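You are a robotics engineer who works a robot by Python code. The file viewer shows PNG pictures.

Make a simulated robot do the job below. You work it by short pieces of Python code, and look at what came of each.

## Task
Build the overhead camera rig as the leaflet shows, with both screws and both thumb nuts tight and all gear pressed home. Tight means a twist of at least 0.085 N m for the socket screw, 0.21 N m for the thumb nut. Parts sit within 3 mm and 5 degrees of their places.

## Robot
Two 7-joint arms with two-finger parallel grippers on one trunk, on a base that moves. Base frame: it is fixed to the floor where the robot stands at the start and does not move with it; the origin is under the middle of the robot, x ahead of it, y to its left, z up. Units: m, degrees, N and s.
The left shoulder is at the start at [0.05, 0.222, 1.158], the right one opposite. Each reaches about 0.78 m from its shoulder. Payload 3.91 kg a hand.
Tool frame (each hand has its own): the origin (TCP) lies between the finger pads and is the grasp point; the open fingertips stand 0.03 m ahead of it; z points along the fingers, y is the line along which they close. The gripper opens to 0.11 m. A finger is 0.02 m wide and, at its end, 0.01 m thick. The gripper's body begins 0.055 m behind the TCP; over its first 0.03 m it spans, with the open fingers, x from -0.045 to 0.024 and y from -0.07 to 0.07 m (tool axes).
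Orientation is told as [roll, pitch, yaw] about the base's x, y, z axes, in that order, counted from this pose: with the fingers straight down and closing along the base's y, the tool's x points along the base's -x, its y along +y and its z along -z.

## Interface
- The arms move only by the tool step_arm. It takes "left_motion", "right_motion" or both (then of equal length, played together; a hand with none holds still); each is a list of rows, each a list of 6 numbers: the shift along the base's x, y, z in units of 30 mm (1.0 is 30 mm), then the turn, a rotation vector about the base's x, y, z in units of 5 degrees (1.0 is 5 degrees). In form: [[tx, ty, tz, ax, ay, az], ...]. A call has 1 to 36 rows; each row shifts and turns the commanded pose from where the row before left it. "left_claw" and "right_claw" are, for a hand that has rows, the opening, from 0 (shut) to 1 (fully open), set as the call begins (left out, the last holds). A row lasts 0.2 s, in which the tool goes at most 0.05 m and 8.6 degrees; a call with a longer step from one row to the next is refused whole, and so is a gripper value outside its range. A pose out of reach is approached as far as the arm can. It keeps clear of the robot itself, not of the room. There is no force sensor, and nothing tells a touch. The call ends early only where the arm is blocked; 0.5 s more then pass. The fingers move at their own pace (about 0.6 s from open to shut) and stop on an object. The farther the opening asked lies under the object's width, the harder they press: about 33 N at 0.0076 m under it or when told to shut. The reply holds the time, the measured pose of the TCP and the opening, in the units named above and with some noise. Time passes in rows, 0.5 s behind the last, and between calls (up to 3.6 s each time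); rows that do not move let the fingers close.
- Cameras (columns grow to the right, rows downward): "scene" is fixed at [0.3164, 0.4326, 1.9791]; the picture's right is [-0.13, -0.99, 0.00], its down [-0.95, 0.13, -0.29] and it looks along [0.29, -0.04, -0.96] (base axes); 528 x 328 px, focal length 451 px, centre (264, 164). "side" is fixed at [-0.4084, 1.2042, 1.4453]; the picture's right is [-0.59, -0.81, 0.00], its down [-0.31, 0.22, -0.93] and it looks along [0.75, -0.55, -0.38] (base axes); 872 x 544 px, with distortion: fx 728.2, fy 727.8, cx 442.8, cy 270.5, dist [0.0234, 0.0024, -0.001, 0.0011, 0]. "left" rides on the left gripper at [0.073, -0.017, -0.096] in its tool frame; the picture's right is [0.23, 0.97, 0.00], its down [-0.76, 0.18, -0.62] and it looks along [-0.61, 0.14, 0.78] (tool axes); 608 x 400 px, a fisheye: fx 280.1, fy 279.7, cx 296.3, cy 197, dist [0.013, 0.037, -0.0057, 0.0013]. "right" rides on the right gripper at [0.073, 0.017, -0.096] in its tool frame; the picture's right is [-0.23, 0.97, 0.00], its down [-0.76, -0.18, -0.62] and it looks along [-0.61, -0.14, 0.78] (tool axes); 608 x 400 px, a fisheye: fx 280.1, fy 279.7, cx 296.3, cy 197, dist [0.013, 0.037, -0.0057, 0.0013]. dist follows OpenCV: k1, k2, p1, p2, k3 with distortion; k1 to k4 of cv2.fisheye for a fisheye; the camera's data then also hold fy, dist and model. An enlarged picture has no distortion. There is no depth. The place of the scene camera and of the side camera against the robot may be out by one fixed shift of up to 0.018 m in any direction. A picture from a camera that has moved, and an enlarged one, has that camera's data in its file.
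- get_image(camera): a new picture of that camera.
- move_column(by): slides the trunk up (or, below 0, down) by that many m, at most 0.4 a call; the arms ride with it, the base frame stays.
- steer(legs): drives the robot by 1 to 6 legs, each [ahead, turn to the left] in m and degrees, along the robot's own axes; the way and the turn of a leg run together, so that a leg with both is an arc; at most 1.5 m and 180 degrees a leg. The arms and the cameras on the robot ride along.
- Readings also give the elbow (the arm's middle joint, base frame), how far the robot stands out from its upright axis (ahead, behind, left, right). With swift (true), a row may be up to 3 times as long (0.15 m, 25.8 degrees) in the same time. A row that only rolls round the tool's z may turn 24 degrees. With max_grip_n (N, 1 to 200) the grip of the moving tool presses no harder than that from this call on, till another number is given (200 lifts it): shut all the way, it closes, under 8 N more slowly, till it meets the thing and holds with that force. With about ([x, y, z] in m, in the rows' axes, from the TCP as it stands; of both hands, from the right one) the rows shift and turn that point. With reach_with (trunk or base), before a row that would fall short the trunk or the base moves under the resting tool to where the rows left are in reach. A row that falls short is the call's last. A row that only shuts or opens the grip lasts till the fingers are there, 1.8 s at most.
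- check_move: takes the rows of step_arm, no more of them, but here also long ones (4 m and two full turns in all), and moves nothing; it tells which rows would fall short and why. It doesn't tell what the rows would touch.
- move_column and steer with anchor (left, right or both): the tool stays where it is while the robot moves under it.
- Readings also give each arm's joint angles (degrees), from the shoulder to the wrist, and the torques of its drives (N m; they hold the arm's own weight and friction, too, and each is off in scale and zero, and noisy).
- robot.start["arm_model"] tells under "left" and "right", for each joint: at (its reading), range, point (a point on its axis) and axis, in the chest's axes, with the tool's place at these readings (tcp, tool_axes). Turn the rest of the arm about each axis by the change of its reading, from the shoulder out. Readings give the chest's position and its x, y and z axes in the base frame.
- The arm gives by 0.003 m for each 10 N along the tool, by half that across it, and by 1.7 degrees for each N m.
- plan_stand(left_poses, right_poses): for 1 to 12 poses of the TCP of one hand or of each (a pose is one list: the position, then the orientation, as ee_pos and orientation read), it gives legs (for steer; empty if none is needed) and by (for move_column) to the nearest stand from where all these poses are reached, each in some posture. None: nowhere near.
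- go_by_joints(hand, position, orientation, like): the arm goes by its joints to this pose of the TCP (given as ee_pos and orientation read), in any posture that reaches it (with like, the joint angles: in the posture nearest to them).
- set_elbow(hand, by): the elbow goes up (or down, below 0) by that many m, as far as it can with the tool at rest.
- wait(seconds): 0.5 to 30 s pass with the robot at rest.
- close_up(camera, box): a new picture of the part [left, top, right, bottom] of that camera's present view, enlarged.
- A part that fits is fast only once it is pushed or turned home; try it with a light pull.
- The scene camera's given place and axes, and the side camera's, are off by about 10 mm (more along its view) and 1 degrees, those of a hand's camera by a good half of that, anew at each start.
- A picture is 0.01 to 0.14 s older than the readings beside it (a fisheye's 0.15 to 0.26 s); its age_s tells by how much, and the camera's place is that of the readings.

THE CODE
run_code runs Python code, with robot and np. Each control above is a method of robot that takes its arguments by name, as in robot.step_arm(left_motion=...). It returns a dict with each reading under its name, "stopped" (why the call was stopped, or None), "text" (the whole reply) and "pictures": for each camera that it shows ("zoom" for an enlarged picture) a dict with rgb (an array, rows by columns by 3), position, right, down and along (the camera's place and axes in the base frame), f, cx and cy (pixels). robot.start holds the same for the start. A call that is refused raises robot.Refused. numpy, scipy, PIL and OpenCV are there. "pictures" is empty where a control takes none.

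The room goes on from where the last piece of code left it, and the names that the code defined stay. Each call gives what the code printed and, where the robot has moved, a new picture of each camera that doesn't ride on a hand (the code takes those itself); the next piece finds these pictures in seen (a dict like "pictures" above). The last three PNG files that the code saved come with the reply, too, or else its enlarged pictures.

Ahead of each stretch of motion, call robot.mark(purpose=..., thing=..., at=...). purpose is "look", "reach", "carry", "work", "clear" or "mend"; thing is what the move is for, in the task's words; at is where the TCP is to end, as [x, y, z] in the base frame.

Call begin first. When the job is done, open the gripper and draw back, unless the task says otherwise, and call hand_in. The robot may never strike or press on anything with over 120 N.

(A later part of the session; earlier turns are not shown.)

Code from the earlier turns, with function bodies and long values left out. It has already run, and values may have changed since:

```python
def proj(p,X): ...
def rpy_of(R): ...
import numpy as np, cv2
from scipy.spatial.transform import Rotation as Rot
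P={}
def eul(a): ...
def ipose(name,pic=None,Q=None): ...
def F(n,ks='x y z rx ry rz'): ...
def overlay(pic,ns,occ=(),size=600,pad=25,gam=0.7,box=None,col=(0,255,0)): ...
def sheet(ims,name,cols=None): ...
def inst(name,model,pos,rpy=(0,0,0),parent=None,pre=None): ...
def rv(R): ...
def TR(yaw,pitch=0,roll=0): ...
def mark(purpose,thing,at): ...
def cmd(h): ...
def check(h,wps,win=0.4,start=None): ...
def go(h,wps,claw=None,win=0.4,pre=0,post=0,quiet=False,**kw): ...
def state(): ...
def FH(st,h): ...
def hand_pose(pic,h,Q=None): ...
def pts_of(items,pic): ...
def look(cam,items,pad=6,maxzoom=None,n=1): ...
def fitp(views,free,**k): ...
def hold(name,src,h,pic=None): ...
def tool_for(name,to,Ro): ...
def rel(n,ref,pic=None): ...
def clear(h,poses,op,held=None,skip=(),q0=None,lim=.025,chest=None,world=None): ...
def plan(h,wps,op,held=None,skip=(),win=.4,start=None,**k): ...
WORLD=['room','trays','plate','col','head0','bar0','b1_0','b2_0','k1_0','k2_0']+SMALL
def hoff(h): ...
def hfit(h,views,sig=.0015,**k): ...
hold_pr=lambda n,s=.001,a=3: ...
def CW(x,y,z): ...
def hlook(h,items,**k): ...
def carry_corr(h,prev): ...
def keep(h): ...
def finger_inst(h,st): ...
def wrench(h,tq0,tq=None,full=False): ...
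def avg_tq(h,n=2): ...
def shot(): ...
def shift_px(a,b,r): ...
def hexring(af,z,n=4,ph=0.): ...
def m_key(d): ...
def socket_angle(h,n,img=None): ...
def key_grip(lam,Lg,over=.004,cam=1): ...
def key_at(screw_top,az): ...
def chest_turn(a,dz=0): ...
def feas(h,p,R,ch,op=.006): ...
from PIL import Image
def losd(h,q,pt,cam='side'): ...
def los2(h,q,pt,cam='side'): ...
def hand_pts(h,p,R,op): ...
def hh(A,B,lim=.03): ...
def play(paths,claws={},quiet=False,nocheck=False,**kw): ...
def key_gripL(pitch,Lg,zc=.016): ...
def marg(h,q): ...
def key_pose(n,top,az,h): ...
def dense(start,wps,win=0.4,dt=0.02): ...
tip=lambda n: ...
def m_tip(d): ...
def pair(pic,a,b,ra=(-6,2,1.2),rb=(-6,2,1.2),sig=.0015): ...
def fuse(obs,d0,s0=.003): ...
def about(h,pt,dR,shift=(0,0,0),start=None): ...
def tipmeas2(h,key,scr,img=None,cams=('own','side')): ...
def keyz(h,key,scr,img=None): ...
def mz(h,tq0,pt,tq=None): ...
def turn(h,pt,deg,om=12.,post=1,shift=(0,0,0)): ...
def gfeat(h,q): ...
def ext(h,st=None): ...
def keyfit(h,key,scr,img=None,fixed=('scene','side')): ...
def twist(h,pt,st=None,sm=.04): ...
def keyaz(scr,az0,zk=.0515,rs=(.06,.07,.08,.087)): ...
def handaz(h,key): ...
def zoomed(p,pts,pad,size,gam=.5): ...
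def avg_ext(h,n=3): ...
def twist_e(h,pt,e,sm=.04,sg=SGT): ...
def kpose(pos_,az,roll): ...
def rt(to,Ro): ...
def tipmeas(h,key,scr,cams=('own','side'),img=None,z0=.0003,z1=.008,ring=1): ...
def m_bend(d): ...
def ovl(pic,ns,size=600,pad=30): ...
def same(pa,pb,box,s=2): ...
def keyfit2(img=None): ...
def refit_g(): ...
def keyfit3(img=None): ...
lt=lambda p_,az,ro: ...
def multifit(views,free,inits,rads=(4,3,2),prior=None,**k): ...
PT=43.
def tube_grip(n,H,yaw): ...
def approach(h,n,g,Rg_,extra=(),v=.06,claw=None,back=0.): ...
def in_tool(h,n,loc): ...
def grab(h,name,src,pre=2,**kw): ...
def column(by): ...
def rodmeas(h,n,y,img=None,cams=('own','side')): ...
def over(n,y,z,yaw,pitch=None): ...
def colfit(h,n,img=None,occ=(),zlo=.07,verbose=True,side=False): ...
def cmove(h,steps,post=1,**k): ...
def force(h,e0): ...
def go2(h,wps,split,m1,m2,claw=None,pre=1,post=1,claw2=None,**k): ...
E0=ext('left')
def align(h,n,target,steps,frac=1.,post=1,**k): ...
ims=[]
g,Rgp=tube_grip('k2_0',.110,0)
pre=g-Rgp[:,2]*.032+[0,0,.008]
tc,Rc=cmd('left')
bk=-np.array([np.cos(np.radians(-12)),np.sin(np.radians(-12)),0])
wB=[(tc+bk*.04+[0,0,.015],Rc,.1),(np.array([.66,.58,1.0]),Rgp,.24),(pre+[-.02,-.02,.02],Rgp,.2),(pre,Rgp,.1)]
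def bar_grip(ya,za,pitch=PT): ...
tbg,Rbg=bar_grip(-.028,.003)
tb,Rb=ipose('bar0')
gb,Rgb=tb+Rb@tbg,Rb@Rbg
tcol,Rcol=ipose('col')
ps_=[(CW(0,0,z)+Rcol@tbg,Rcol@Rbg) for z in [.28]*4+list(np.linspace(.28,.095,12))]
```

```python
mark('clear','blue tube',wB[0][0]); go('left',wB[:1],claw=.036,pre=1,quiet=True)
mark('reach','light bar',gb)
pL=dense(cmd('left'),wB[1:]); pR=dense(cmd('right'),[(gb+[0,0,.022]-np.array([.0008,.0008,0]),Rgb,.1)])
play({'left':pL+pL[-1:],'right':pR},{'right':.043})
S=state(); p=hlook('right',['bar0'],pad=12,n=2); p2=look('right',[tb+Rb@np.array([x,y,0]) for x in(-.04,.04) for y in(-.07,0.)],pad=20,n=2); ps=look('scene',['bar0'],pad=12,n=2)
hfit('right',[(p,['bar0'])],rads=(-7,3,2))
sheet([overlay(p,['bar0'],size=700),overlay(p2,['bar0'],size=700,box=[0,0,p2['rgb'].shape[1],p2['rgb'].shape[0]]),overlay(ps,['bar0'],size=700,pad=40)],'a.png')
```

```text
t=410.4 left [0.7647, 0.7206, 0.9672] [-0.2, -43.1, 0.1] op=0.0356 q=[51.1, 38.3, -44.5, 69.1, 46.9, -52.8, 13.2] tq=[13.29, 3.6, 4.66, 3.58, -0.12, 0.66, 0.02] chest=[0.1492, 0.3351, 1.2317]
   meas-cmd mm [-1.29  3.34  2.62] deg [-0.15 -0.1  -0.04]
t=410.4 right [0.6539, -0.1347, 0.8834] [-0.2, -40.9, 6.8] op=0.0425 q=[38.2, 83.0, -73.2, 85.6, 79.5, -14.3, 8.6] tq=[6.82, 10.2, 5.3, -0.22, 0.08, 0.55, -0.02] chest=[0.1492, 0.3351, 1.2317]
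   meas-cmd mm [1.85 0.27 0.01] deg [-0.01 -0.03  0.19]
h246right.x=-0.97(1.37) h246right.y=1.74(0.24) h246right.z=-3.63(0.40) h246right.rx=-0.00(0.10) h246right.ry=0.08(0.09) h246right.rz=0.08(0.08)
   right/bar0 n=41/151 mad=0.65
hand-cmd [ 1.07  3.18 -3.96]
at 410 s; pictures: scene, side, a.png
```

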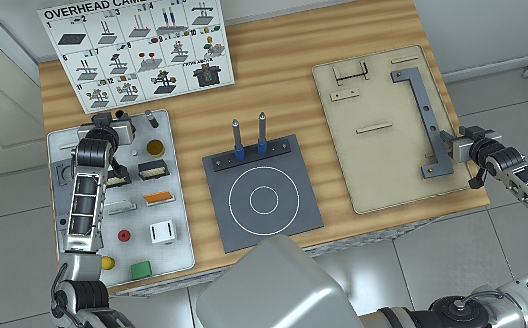

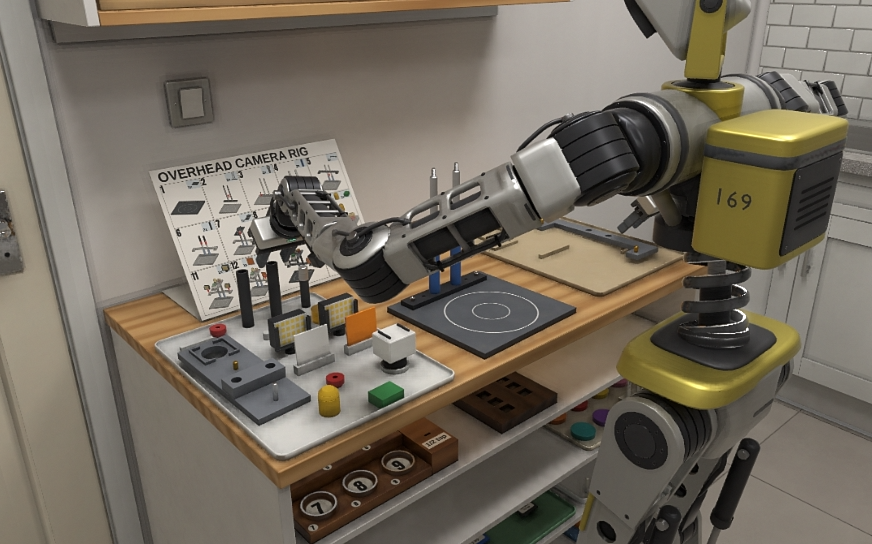

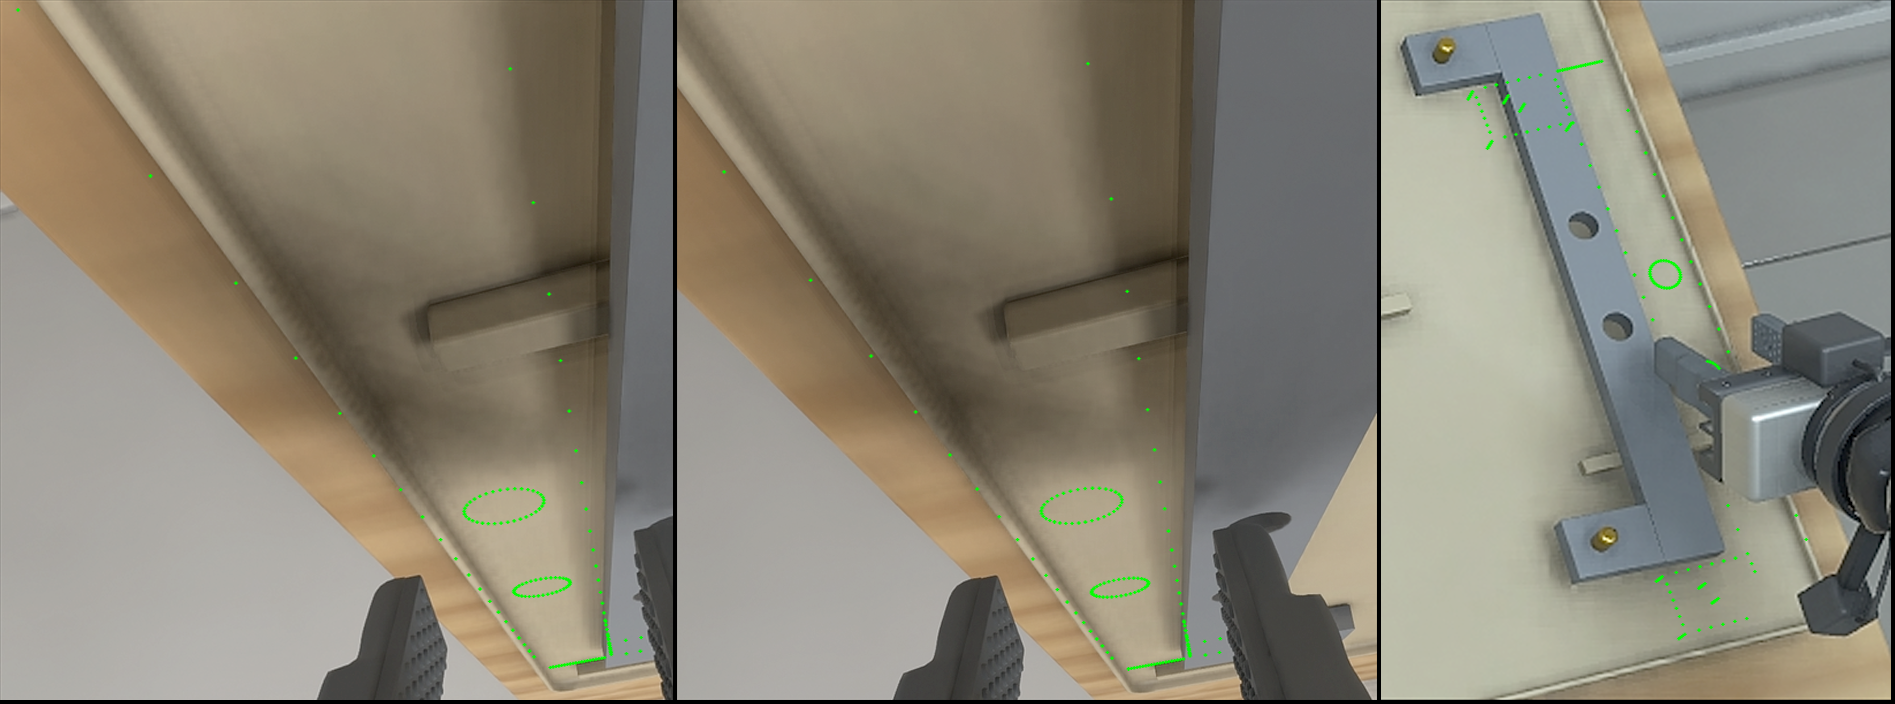

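```python
old=ipose('bar0'); oldP={k:P[k] for k in F('bar0')}
for k in FH(S,'right'): P[k]=0.
# holes in the overlay picture -> rough shift
uv=proj(ps,pts_of(['bar0'],ps)); h_,w_=ps['rgb'].shape[:2]; uv=uv[(uv[:,0]>0)&(uv[:,0]<w_)&(uv[:,1]>0)&(uv[:,1]<h_)]
ps=look('scene',['bar0',tb+[.2,.09,0],tb+[-.1,.12,0]],pad=10,n=3); pd_=look('side',['bar0',tb+[.2,.09,0],tb+[-.1,.12,0]],pad=10,n=3)
multifit([(ps,['bar0'])],F('bar0','x y rz'),[{'bar0.x':a,'bar0.y':b} for a in(.025,.032,.039) for b in(.03,.037,.044)],rads=(-14,6,3))
fitp([(ps,['bar0']),(pd_,['bar0'])],F('bar0'),rads=(6,4,3,2))
print(ipose('bar0')[0]-old[0],np.round(Rot.from_matrix(ipose('bar0')[1]).as_euler('xyz',degrees=True),2))
sheet([overlay(ps,['bar0'],size=700,pad=40),overlay(pd_,['bar0'],size=900,pad=40)],'a.png')
```

```text
best score 206 of 247 {'bar0.x': 0.039, 'bar0.y': 0.044}
bar0.x=725.80(0.12) bar0.y=-91.59(0.14) bar0.z=827.28(0.08) bar0.rx=-1.79(0.03) bar0.ry=-0.11(0.13) bar0.rz=-86.37(0.04)
   scene/bar0 n=240/247 mad=0.13 side/bar0 n=187/245 mad=0.21
[ 0.0333  0.0382 -0.0008] [ -1.79  -0.11 -86.37]
at 410 s; pictures: a.png
```

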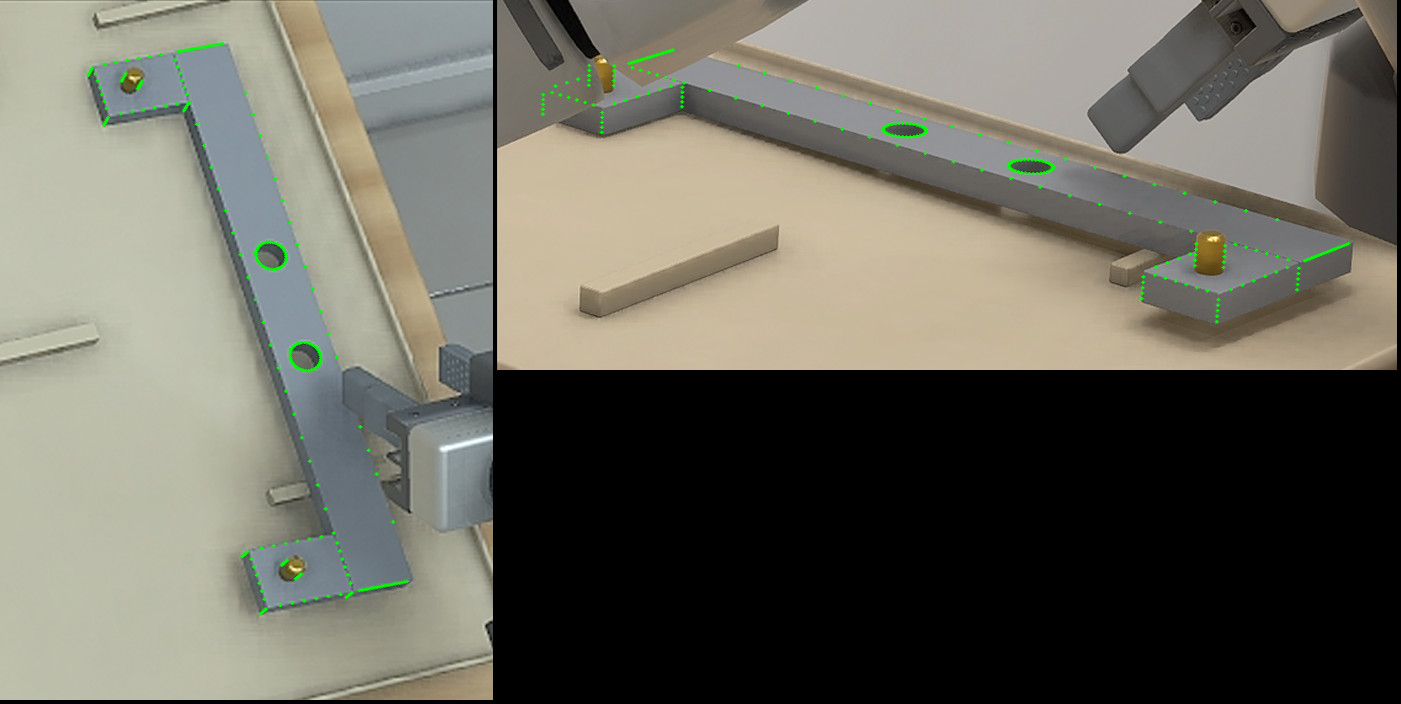

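```python
tbg,Rbg=bar_grip(-.0285,-.001); tb,Rb=ipose('bar0'); gb,Rgb=tb+Rb@tbg,Rb@Rbg
d0=np.array([.0012,.0006,0]); tc,Rc=cmd('right')
w=[(gb+[0,0,.024]-d0,Rgb,.1)]; plan('right',w+[(gb,Rgb,.05)],.043)
mark('reach','light bar',gb); go('right',w,post=2)
w,im=approach('right','bar0',gb,Rgb); print((w[0]-cmd('right')[0])*1000)
ps=look('scene',['bar0'],pad=12,n=2)
sheet([im,overlay(ps,['bar0'],size=600,pad=40)],'a.png')
```

```text
7 rows; ik err 0.0000; q min [ 38.  74. -73.  83.  53. -21.  14.] max [ 39.  83. -70.  87.  74. -15.  35.] end [ 38.  74. -70.  83.  53. -19.  35.] elbow [ 0.323 -0.151  1.156]
   near: finger-trays 4.7@6, finger-bar0 5.3@4, finger-room 10.5@6, cam-bar0 17.8@6
t=411.9 right [0.6841, -0.0948, 0.8806] [-0.2, -41.2, 4.1] op=0.0425 q=[38.6, 76.7, -68.9, 86.4, 56.4, -21.4, 31.7] tq=[7.62, 8.59, 5.79, 0.47, -0.15, 0.39, 0.05] chest=[0.1492, 0.3351, 1.2317]
   meas-cmd mm [ 0.18 -0.08  0.28] deg [-0.04  0.01  0.34]
hand-cmd [-0.73  0.03 -0.34]
[  1.9306   0.5727 -23.6586]
at 412 s; pictures: scene, side, a.png
```

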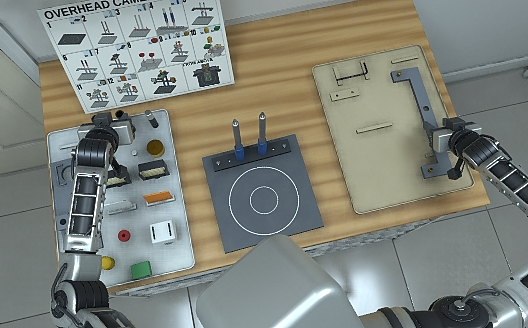

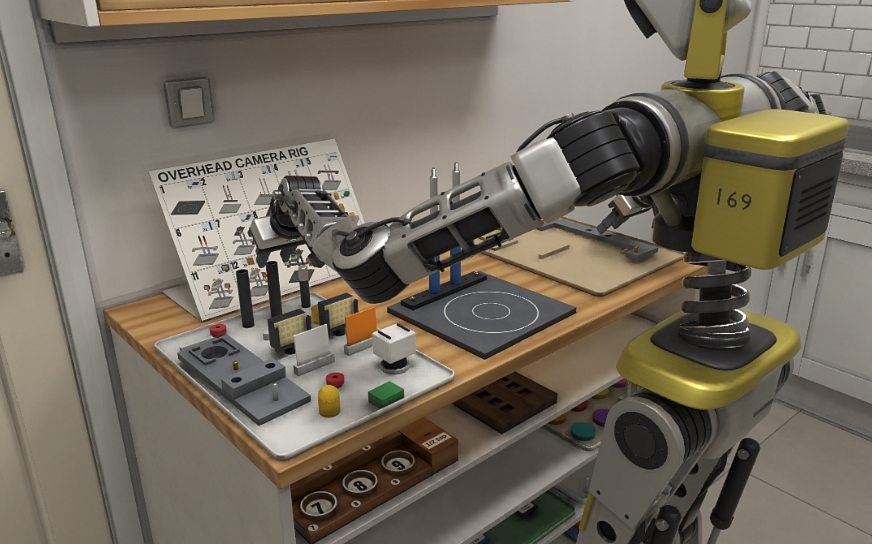

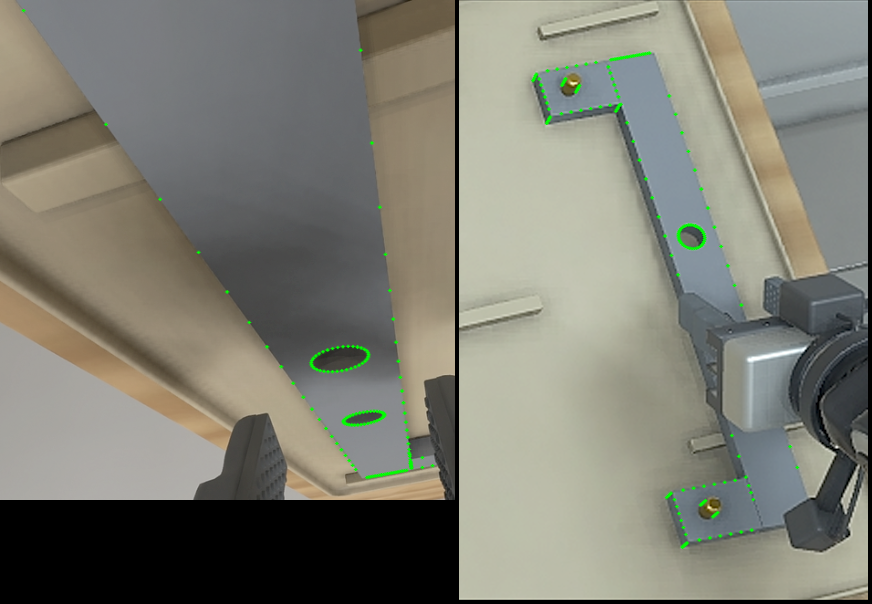

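```python
go('right',[w],post=1)
w2,im=approach('right','bar0',gb,Rgb); e=(w2[0]-cmd('right')[0])@Rb*1000; print('error in bar axes',np.round(e,2))
pd_=look('side',['bar0'],pad=12,n=2); fn=finger_inst('right',state()); pd_['nogrip']=True
sheet([im,overlay(pd_,['bar0',fn],size=800,pad=40)],'a.png')
```

```text
t=413.1 right [0.6881, -0.0925, 0.8564] [-0.1, -40.8, 3.6] op=0.0425 q=[37.5, 73.1, -69.2, 82.1, 54.9, -20.0, 32.4] tq=[7.85, 9.03, 5.05, 0.43, 0.02, 0.38, -0.04] chest=[0.1493, 0.3351, 1.2317]
   meas-cmd mm [ 2.25  1.65 -0.27] deg [-0.06  0.25  0.28]
hand-cmd [ 0.48  1.03 -0.41]
error in bar axes [ 0.93 -1.28  0.02]
at 413 s; pictures: scene, side, a.png
```

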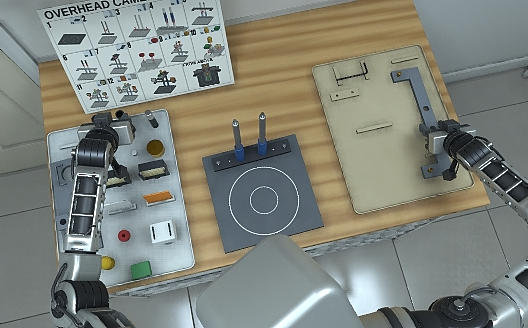

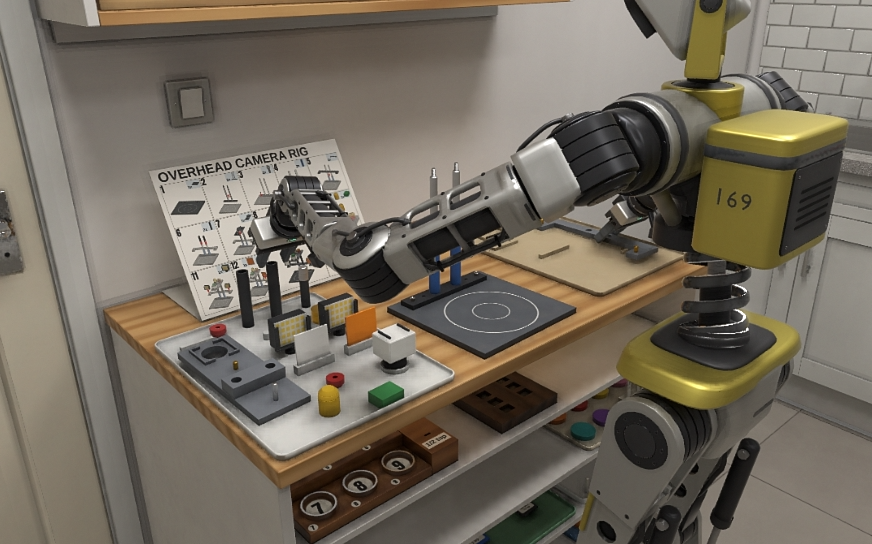

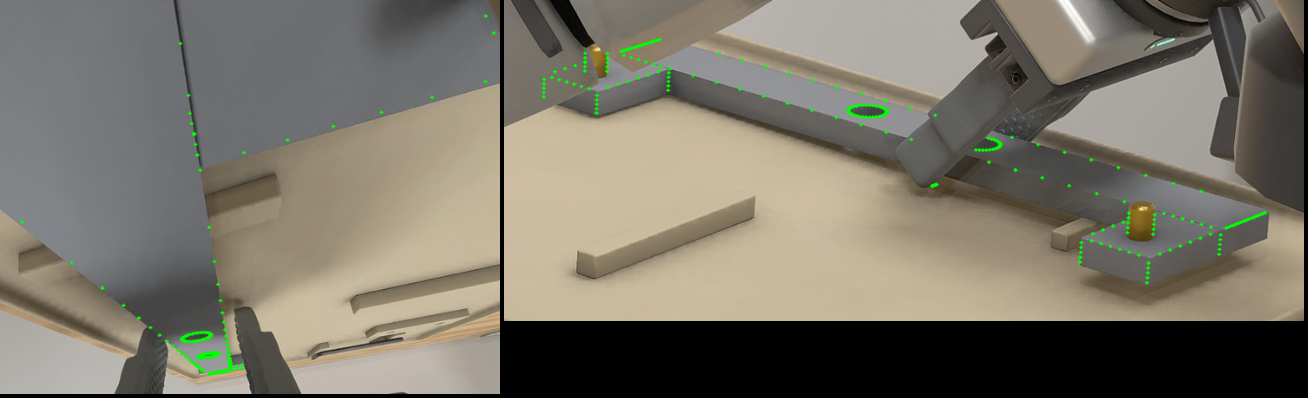

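```python
hold('bar','bar0','right'); t_,R_=hand_pose(None,'right'); dd=(w2[0]-cmd('right')[0])*.8
for i,k in enumerate('xyz'): P['bar.'+k]-=(dd@R_)[i]
tc,Rc=cmd('right'); play({'right':[(tc+dd,Rc)]*3},{'right':0.}); WORLD.remove('bar0'); E0R=ext('right')
tcol,Rcol=ipose('col'); mark('carry','light bar',tool_for('bar',CW(0,0,.095),Rcol)[0])
tc,Rc=cmd('right'); go('right',[(tc+[0,0,.035],Rc,.07)],post=2); print(force('right',E0R))
S=state(); p=hlook('right',['bar'],pad=12,n=2); ps=look('scene',['bar'],pad=12,n=2); pd_=look('side',['bar'],pad=12,n=2)
fitp([(p,['bar']),(ps,['bar']),(pd_,['bar'])],F('bar')+FH(S,'right'),rads=(-8,4,3,2),prior=hold_pr('bar',.0015,3))
print(np.round(Rot.from_matrix(ipose('bar')[1]).as_euler('xyz',degrees=True),2),hoff('right')*1000)
sheet([overlay(p,['bar'],size=500),overlay(ps,['bar'],size=500,pad=40),overlay(pd_,['bar'],size=800,pad=40)],'a.png')
```

```text
t=413.8 right [0.6873, -0.0941, 0.8568] [0.0, -40.8, 3.5] op=0.0317 q=[37.4, 73.3, -69.1, 82.4, 54.8, -20.1, 32.5] tq=[8.23, 9.15, 5.33, 0.3, -0.07, 0.41, -0.09] chest=[0.1492, 0.3352, 1.2317]
   meas-cmd mm [2.42 0.85 0.08] deg [0.02 0.25 0.25]
t=415.6 right [0.6864, -0.0941, 0.8921] [0.3, -41.0, 3.3] op=0.0317 q=[39.4, 77.4, -67.9, 87.4, 58.4, -23.4, 30.6] tq=[8.98, 9.97, 6.48, 0.61, -0.14, 0.71, 0.0] chest=[0.1494, 0.335, 1.2317]
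   meas-cmd mm [1.52 0.85 0.38] deg [0.25 0.07 0.25]
[-1.3  0.3  3.5]
bar.x=-10.35(0.29) bar.y=0.03(0.12) bar.z=46.95(0.38) bar.rx=0.12(0.13) bar.ry=-0.13(0.05) bar.rz=-0.24(0.12) h250right.x=-0.72(0.47) h250right.y=-0.43(0.18) h250right.z=-0.32(0.15) h250right.rx=-0.01(0.10) h250right.ry=-0.02(0.06) h250right.rz=-0.11(0.06)
   right/bar n=136/150 mad=0.15 scene/bar n=171/180 mad=0.14 side/bar n=112/212 mad=0.22
[ -1.58  -0.04 -86.39] [ 1.4812  0.6204 -0.7524]
at 416 s; pictures: scene, side, a.png
```

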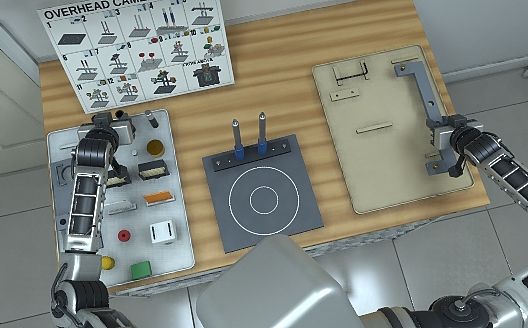

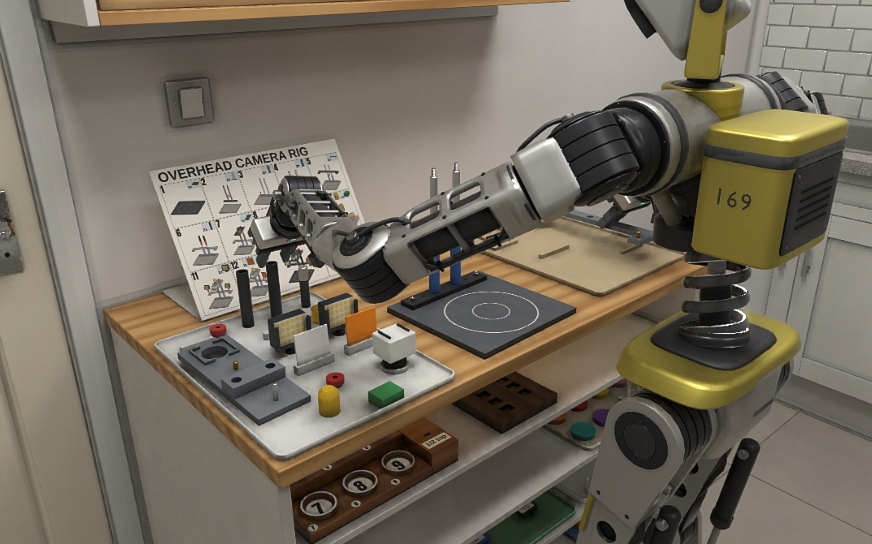

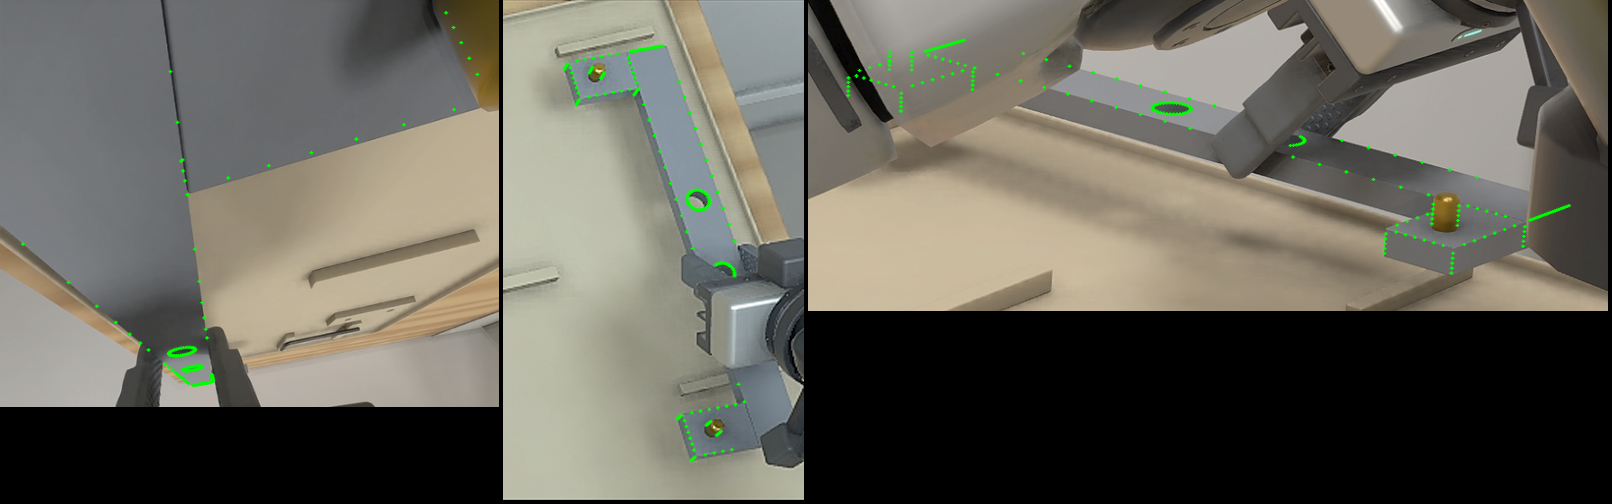

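```python
bp=lambda p_,yaw:tool_for('bar',np.array(p_),eul((0,0,yaw)))
th,Rh=tool_for('bar',CW(0,0,.272),Rcol); d0=np.array([.001,.0005,-.0005])
w=[bp([.715,-.03,.98],-68)+(.2,35),bp([.70,.14,1.11],-25)+(.2,35),(th+[0,-.03,.018]-d0,Rh,.2,35),(th+[0,0,.012]-d0,Rh,.1),(th-d0,Rh,.04)]
plan('right',w,.0317,held='bar'); check('right',w)
Image.new('RGB',(8,8)).save('a.png')
```

```text
21 rows; ik err 0.0000; q min [ 40.  25. -68.  72.  59. -82. -47.] max [ 79.  86. -53. 101. 106. -24.  30.] end [ 78.  25. -61.  72. 104. -80. -47.] elbow [0.509 0.043 1.184]
   near: held-col 10.5@20, finger-col 14.5@20
21 rows; every row is in reach
    0 [ 40.  79. -68.  90.  59. -24.  30.] err 0.0000 elbow [ 0.311 -0.16   1.178]
    4 [ 51.  86. -62. 101.  92. -37.  -9.] err 0.0000 elbow [ 0.293 -0.17   1.215]
    8 [ 62.  75. -55.  98. 104. -61. -30.] err 0.0000 elbow [ 0.344 -0.151  1.198]
    12 [ 72.  54. -55.  91. 105. -76. -37.] err 0.0000 elbow [ 0.433 -0.088  1.185]
    16 [ 79.  29. -60.  74. 105. -82. -47.] err 0.0000 elbow [0.504 0.024 1.19 ]
    20 [ 78.  25. -61.  72. 104. -80. -47.] err 0.0000 elbow [0.509 0.043 1.184]
at 416 s; pictures: scene, side, a.png
```

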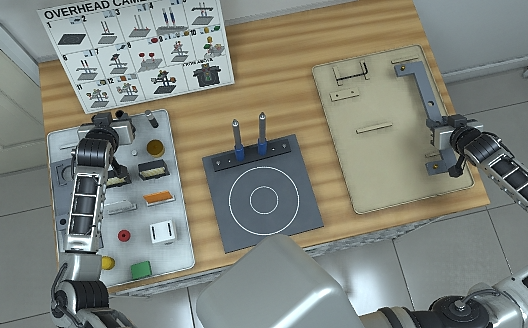

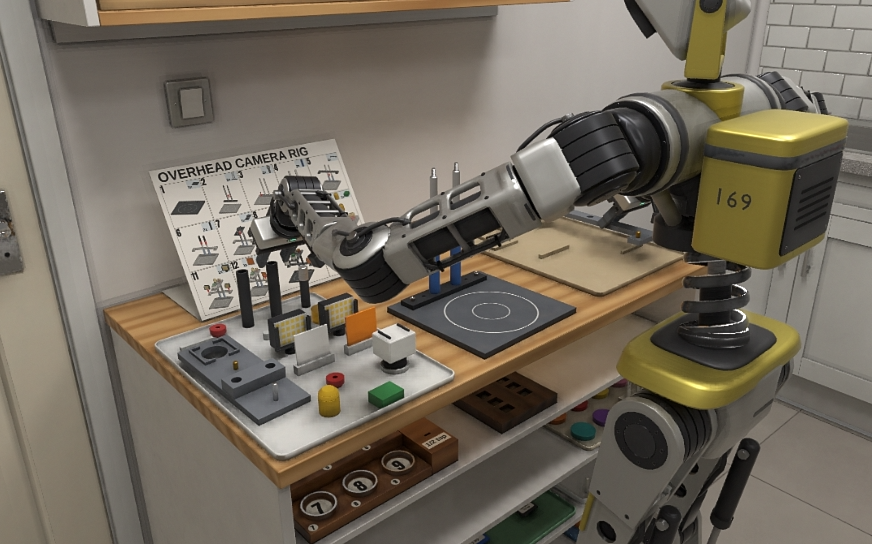

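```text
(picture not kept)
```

```python
go('right',w,post=2); E0R=ext('right')
def barfit(img=None,n='bar',h='right',cams=('scene','side'),rads=(-6,3,2),occ=()):
    S=state(); views=[]
    for c in cams:
        p=look(c,[n],pad=8,n=2) if c!='own' else hlook(h,[n],pad=12,n=2); views.append((p,[n]))
    pr=hold_pr(n,.0004,1.); pr.update({k:(P[k],.0015) for k in FH(S,h)[:3]})
    fitp(views,FH(S,h)[:3],rads=rads[:1],prior=pr,verbose=False,occ=('col',)+tuple(occ))
    fitp(views,F(n)+FH(S,h),rads=rads[1:],prior=pr,verbose=False,occ=('col',)+tuple(occ))
    r,a=rel(n,'col'); print('in column frame',np.round(r,2),np.round(a,2),'hand-cmd',np.round(hoff(h)*1000,2))
    if img is not None: img+=[overlay(p,[n,'col'],size=750,box=None) for p,_ in views]
    return r,a
ims=[]; r,a=barfit(ims,cams=('scene','side','own'))
pz=look('side',[CW(0,y,z) for y in(.03,-.03) for z in(.23,.29)],pad=8,n=3); pz2=look('scene',[CW(0,y,z) for y in(.03,-.03) for z in(.23,.29)],pad=8,n=3)
sheet(ims[:2]+[overlay(pz,['bar','col'],size=700),overlay(pz2,['bar','col'],size=700)],'a.png',cols=2)
```

```text
t=420.2 right [0.6896, 0.3623, 1.1307] [0.1, -42.6, 98.4] op=0.0317 q=[78.4, 24.6, -62.1, 71.0, 104.2, -79.4, -48.8] tq=[15.78, 0.55, 6.22, 1.8, 0.83, 0.57, 0.03] chest=[0.149, 0.3361, 1.2367]
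   meas-cmd mm [1.72 0.28 0.08] deg [ 0.01 -0.2   0.36]
in column frame [  2.19   0.04 271.28] [ 0.07 -0.1   0.21] hand-cmd [ 3.26  0.82 -1.24]
at 420 s; pictures: scene, side, a.png
```

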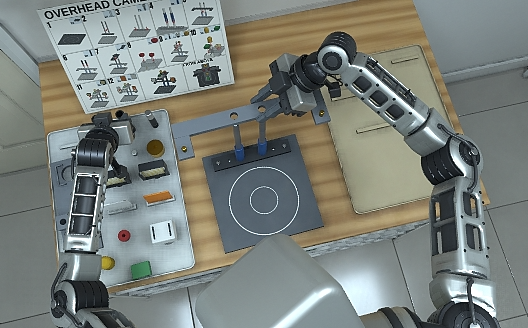

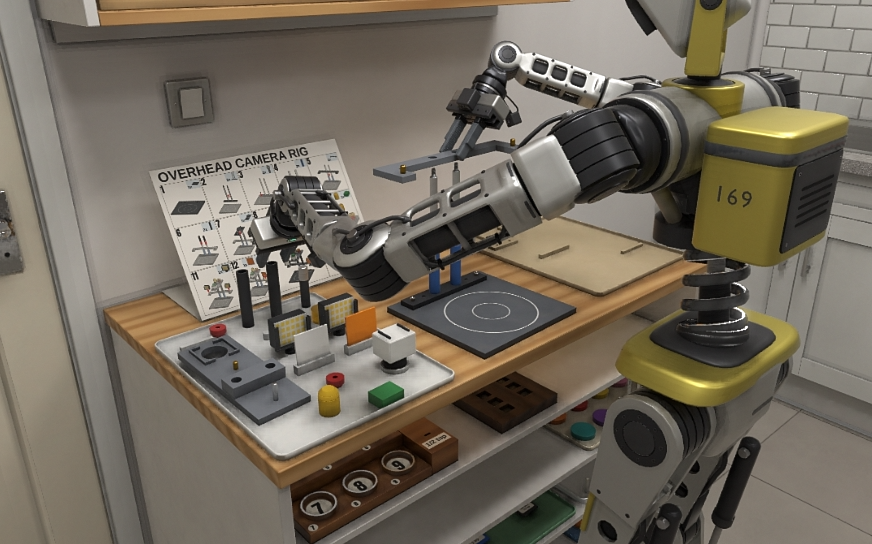

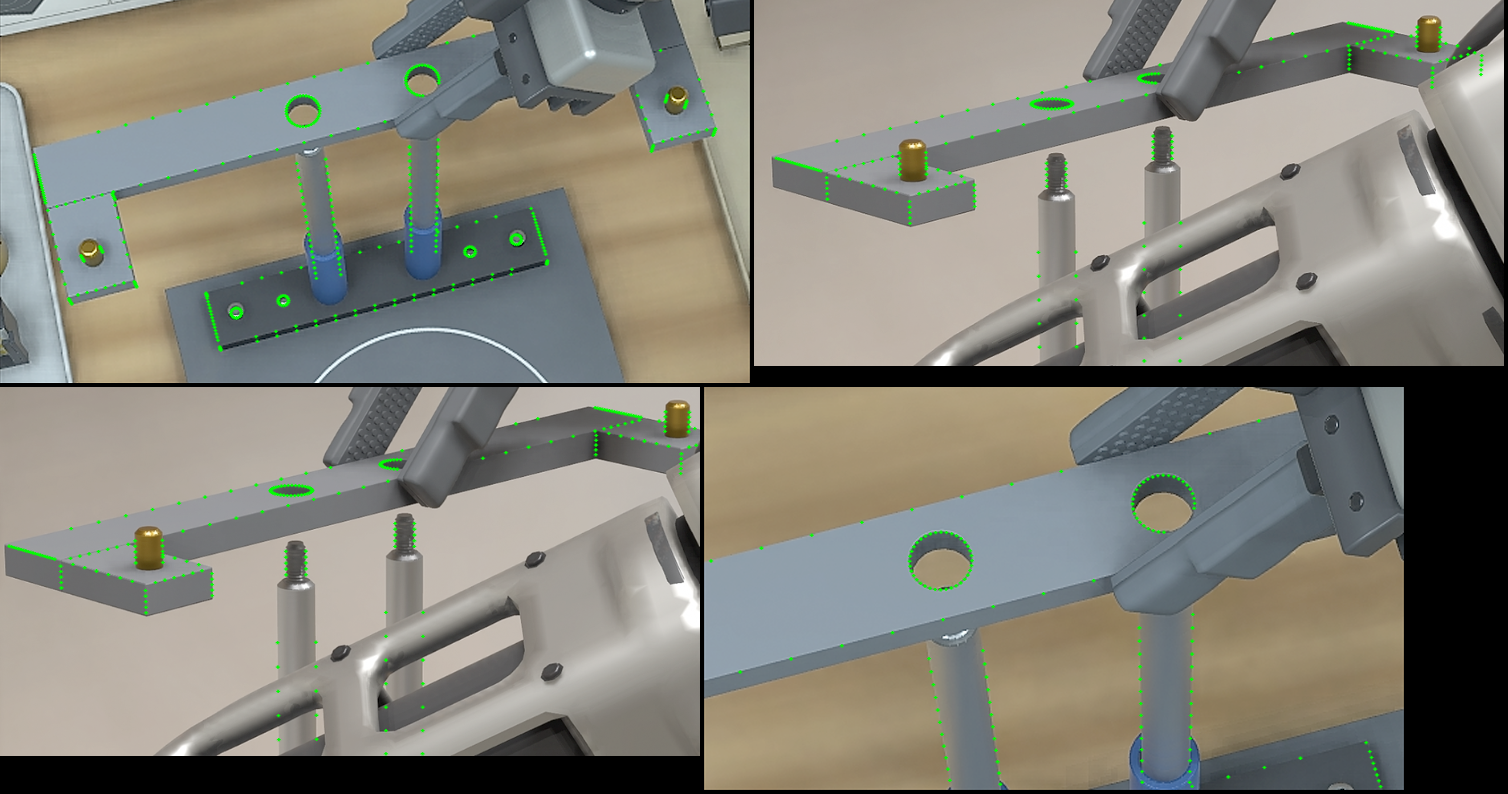

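```python
def align3(h,n,target,steps,Rt=np.eye(3),ref='col',frac=1.,post=1,**k):
    tcol,Rcol=ipose(ref); to,Ro=ipose(n); dR=Rot.from_rotvec(rv(Rcol@Rt@Ro.T)*frac).as_matrix(); prev=keep(h); st=cmd(h)
    w=[about(h,to,dR,tcol+Rcol@np.array([target[0],target[1],z])*1e-3-to,st)+(v,) for z,v in steps]
    go(h,w,post=post,**k); carry_corr(h,prev)
align3('right','bar',(.2,0),[(268,.015),(251,.03)],frac=.8)
ims=[]; r,a=barfit(ims,cams=('scene','side','own')); print(force('right',E0R))
pz=look('side',[CW(0,y,z) for y in(.03,-.03) for z in(.23,.29)],pad=8,n=3); pz2=look('scene',[CW(0,y,z) for y in(.03,-.03) for z in(.23,.29)],pad=8,n=3)
sheet([overlay(pz,['bar','col'],size=700),overlay(pz2,['bar','col'],size=700)],'a.png',cols=2)
```

```text
t=422.3 right [0.6875, 0.364, 1.1106] [0.5, -42.6, 97.7] op=0.0317 q=[76.1, 25.1, -62.5, 72.1, 103.2, -77.8, -49.0] tq=[16.13, -0.14, 6.21, 1.76, 0.87, 0.51, 0.0] chest=[0.149, 0.3361, 1.2367]
   meas-cmd mm [1.66 2.29 0.23] deg [0.04 0.02 0.1 ]
in column frame [  0.32  -0.02 251.9 ] [-0.04  0.18 -0.15] hand-cmd [ 3.35  0.85 -0.31]
[-0.2  0.   0.1]
at 422 s; pictures: scene, side, a.png
```

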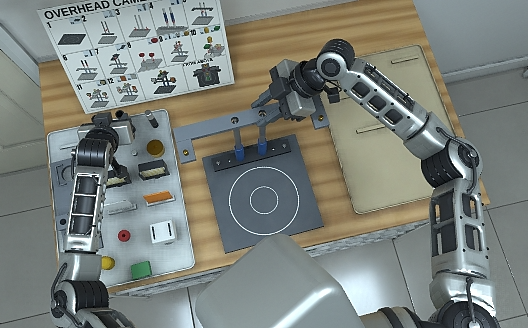

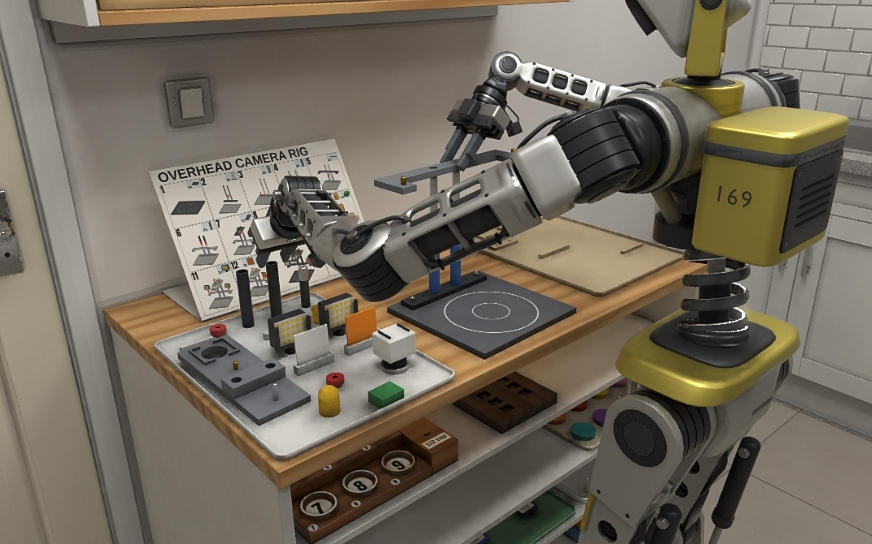

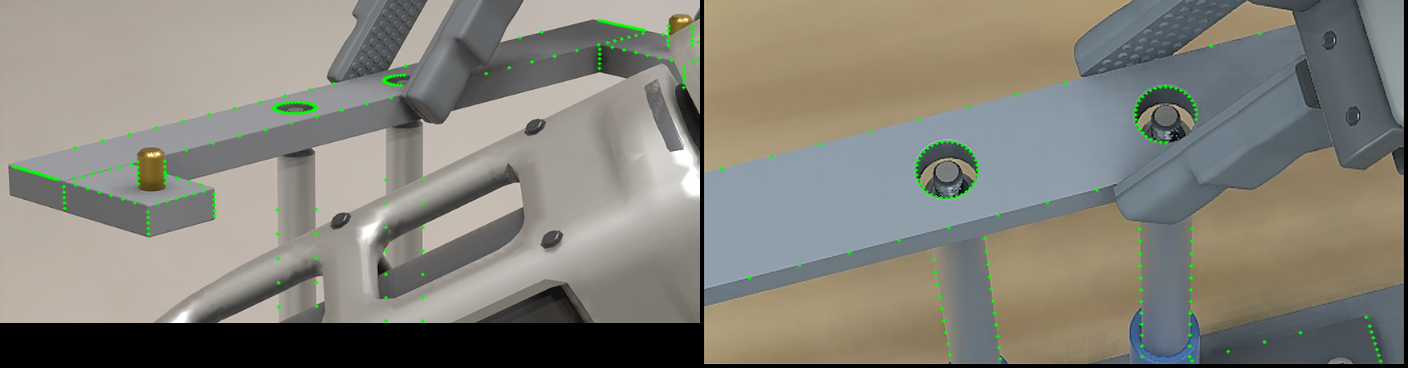

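```python
cmove('right',[((-.2,0,-10),.012),((-.2,0,-24),.03)])
ims=[]; r,a=barfit(ims,cams=('scene','side','own')); print(force('right',E0R))
tc,Rc=cmd('right'); plan('right',[(tc+[0,0,-.133],Rc,.1)],.0317)
pz2=look('scene',[CW(0,y,z) for y in(.03,-.03) for z in(.2,.27)],pad=8,n=3)
sheet([ims[1],overlay(pz2,['bar','col'],size=700)],'a.png',cols=2)
```

```text
t=424.9 right [0.6882, 0.364, 1.0875] [0.5, -42.6, 97.7] op=0.0317 q=[73.6, 25.3, -62.8, 72.4, 102.0, -76.2, -50.4] tq=[15.77, -0.11, 6.07, 1.52, 0.85, 0.44, 0.04] chest=[0.149, 0.3361, 1.2367]
   meas-cmd mm [2.56 2.33 1.13] deg [0.04 0.02 0.1 ]
in column frame [ -0.02   0.07 228.96] [-0.05  0.17 -0.13] hand-cmd [3.25 0.99 0.74]
[-0.1 -0.3 -0.2]
9 rows; ik err 0.0000; q min [ 61.  23. -66.  66.  99. -75. -63.] max [ 73.  26. -63.  73. 102. -66. -50.] end [ 61.  23. -66.  66.  99. -66. -63.] elbow [0.483 0.049 1.108]
   near: finger-bR 1.9@8, finger-col 5.0@0, box-col 5.6@8, body-col 21.3@8
at 425 s; pictures: scene, side, a.png
```

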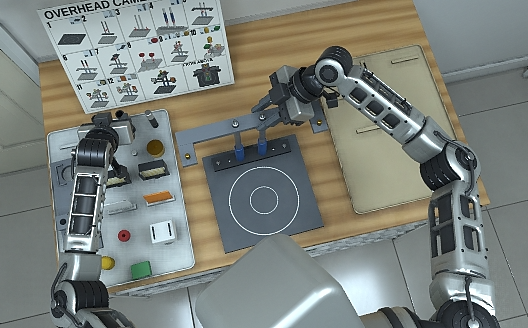

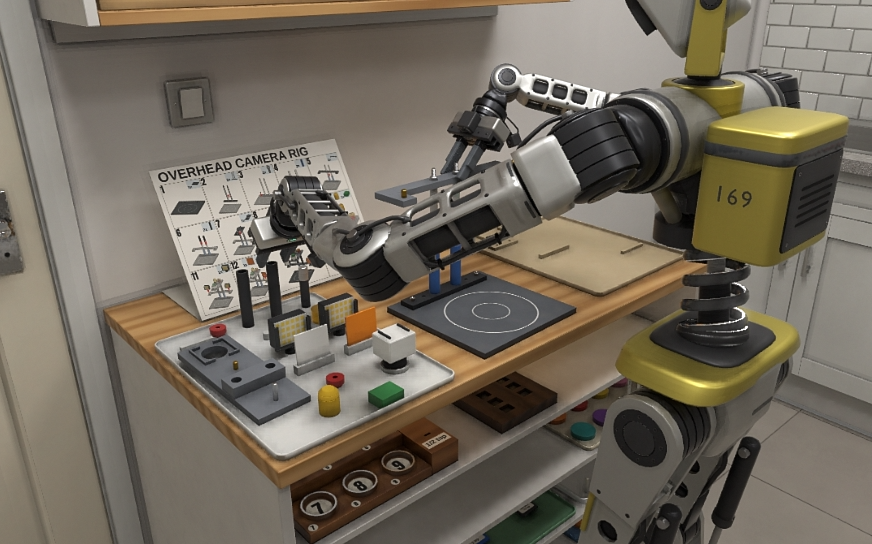

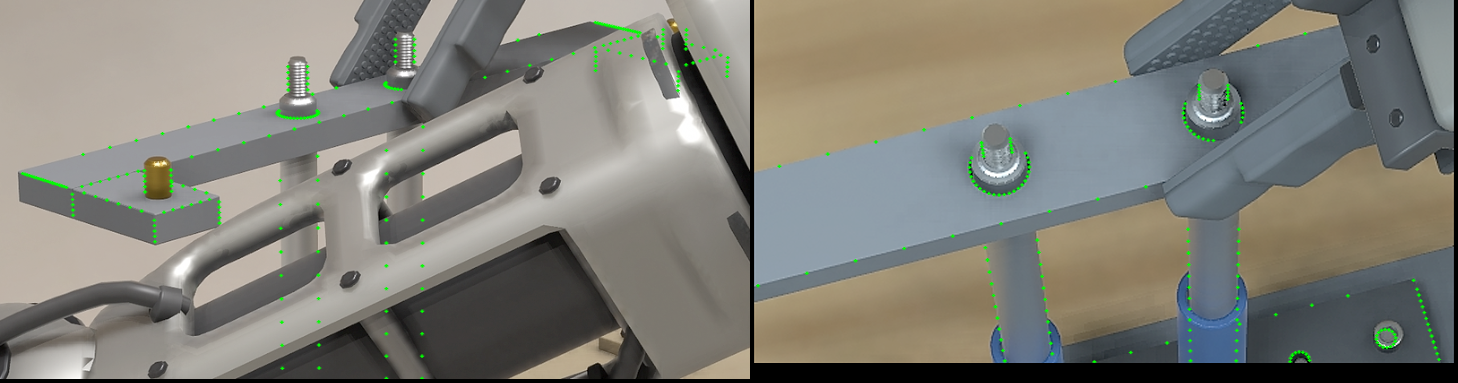

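```python
cmove('right',[((0,0,-124),.08),((0,0,-134.6),.02)])
ims=[]; r,a=barfit(ims,cams=('scene','own'),occ=('bL','bR')); print(force('right',E0R),force('right',0*E0R))
pd_=look('side',['bar'],pad=8,n=2)
sheet([ims[0],overlay(pd_,['bar','bL','bR'],size=750)],'a.png',cols=2)
```

```text
t=427.8 right [0.6881, 0.3637, 0.954] [0.4, -42.7, 97.8] op=0.0317 q=[62.6, 23.2, -67.7, 65.0, 100.3, -65.7, -62.9] tq=[14.57, -1.08, 5.29, 2.82, 0.8, 0.48, 0.01] chest=[0.1474, 0.3358, 1.2329]
   meas-cmd mm [2.47 2.06 2.23] deg [ 0.15 -0.03  0.13]
in column frame [-0.57  0.69 94.9 ] [ 0.13  0.13 -0.1 ] hand-cmd [2.62 1.44 1.11]
[-0.   1.9 -1.7] [0.2 2.8 0.3]
at 428 s; pictures: scene, side, a.png
```

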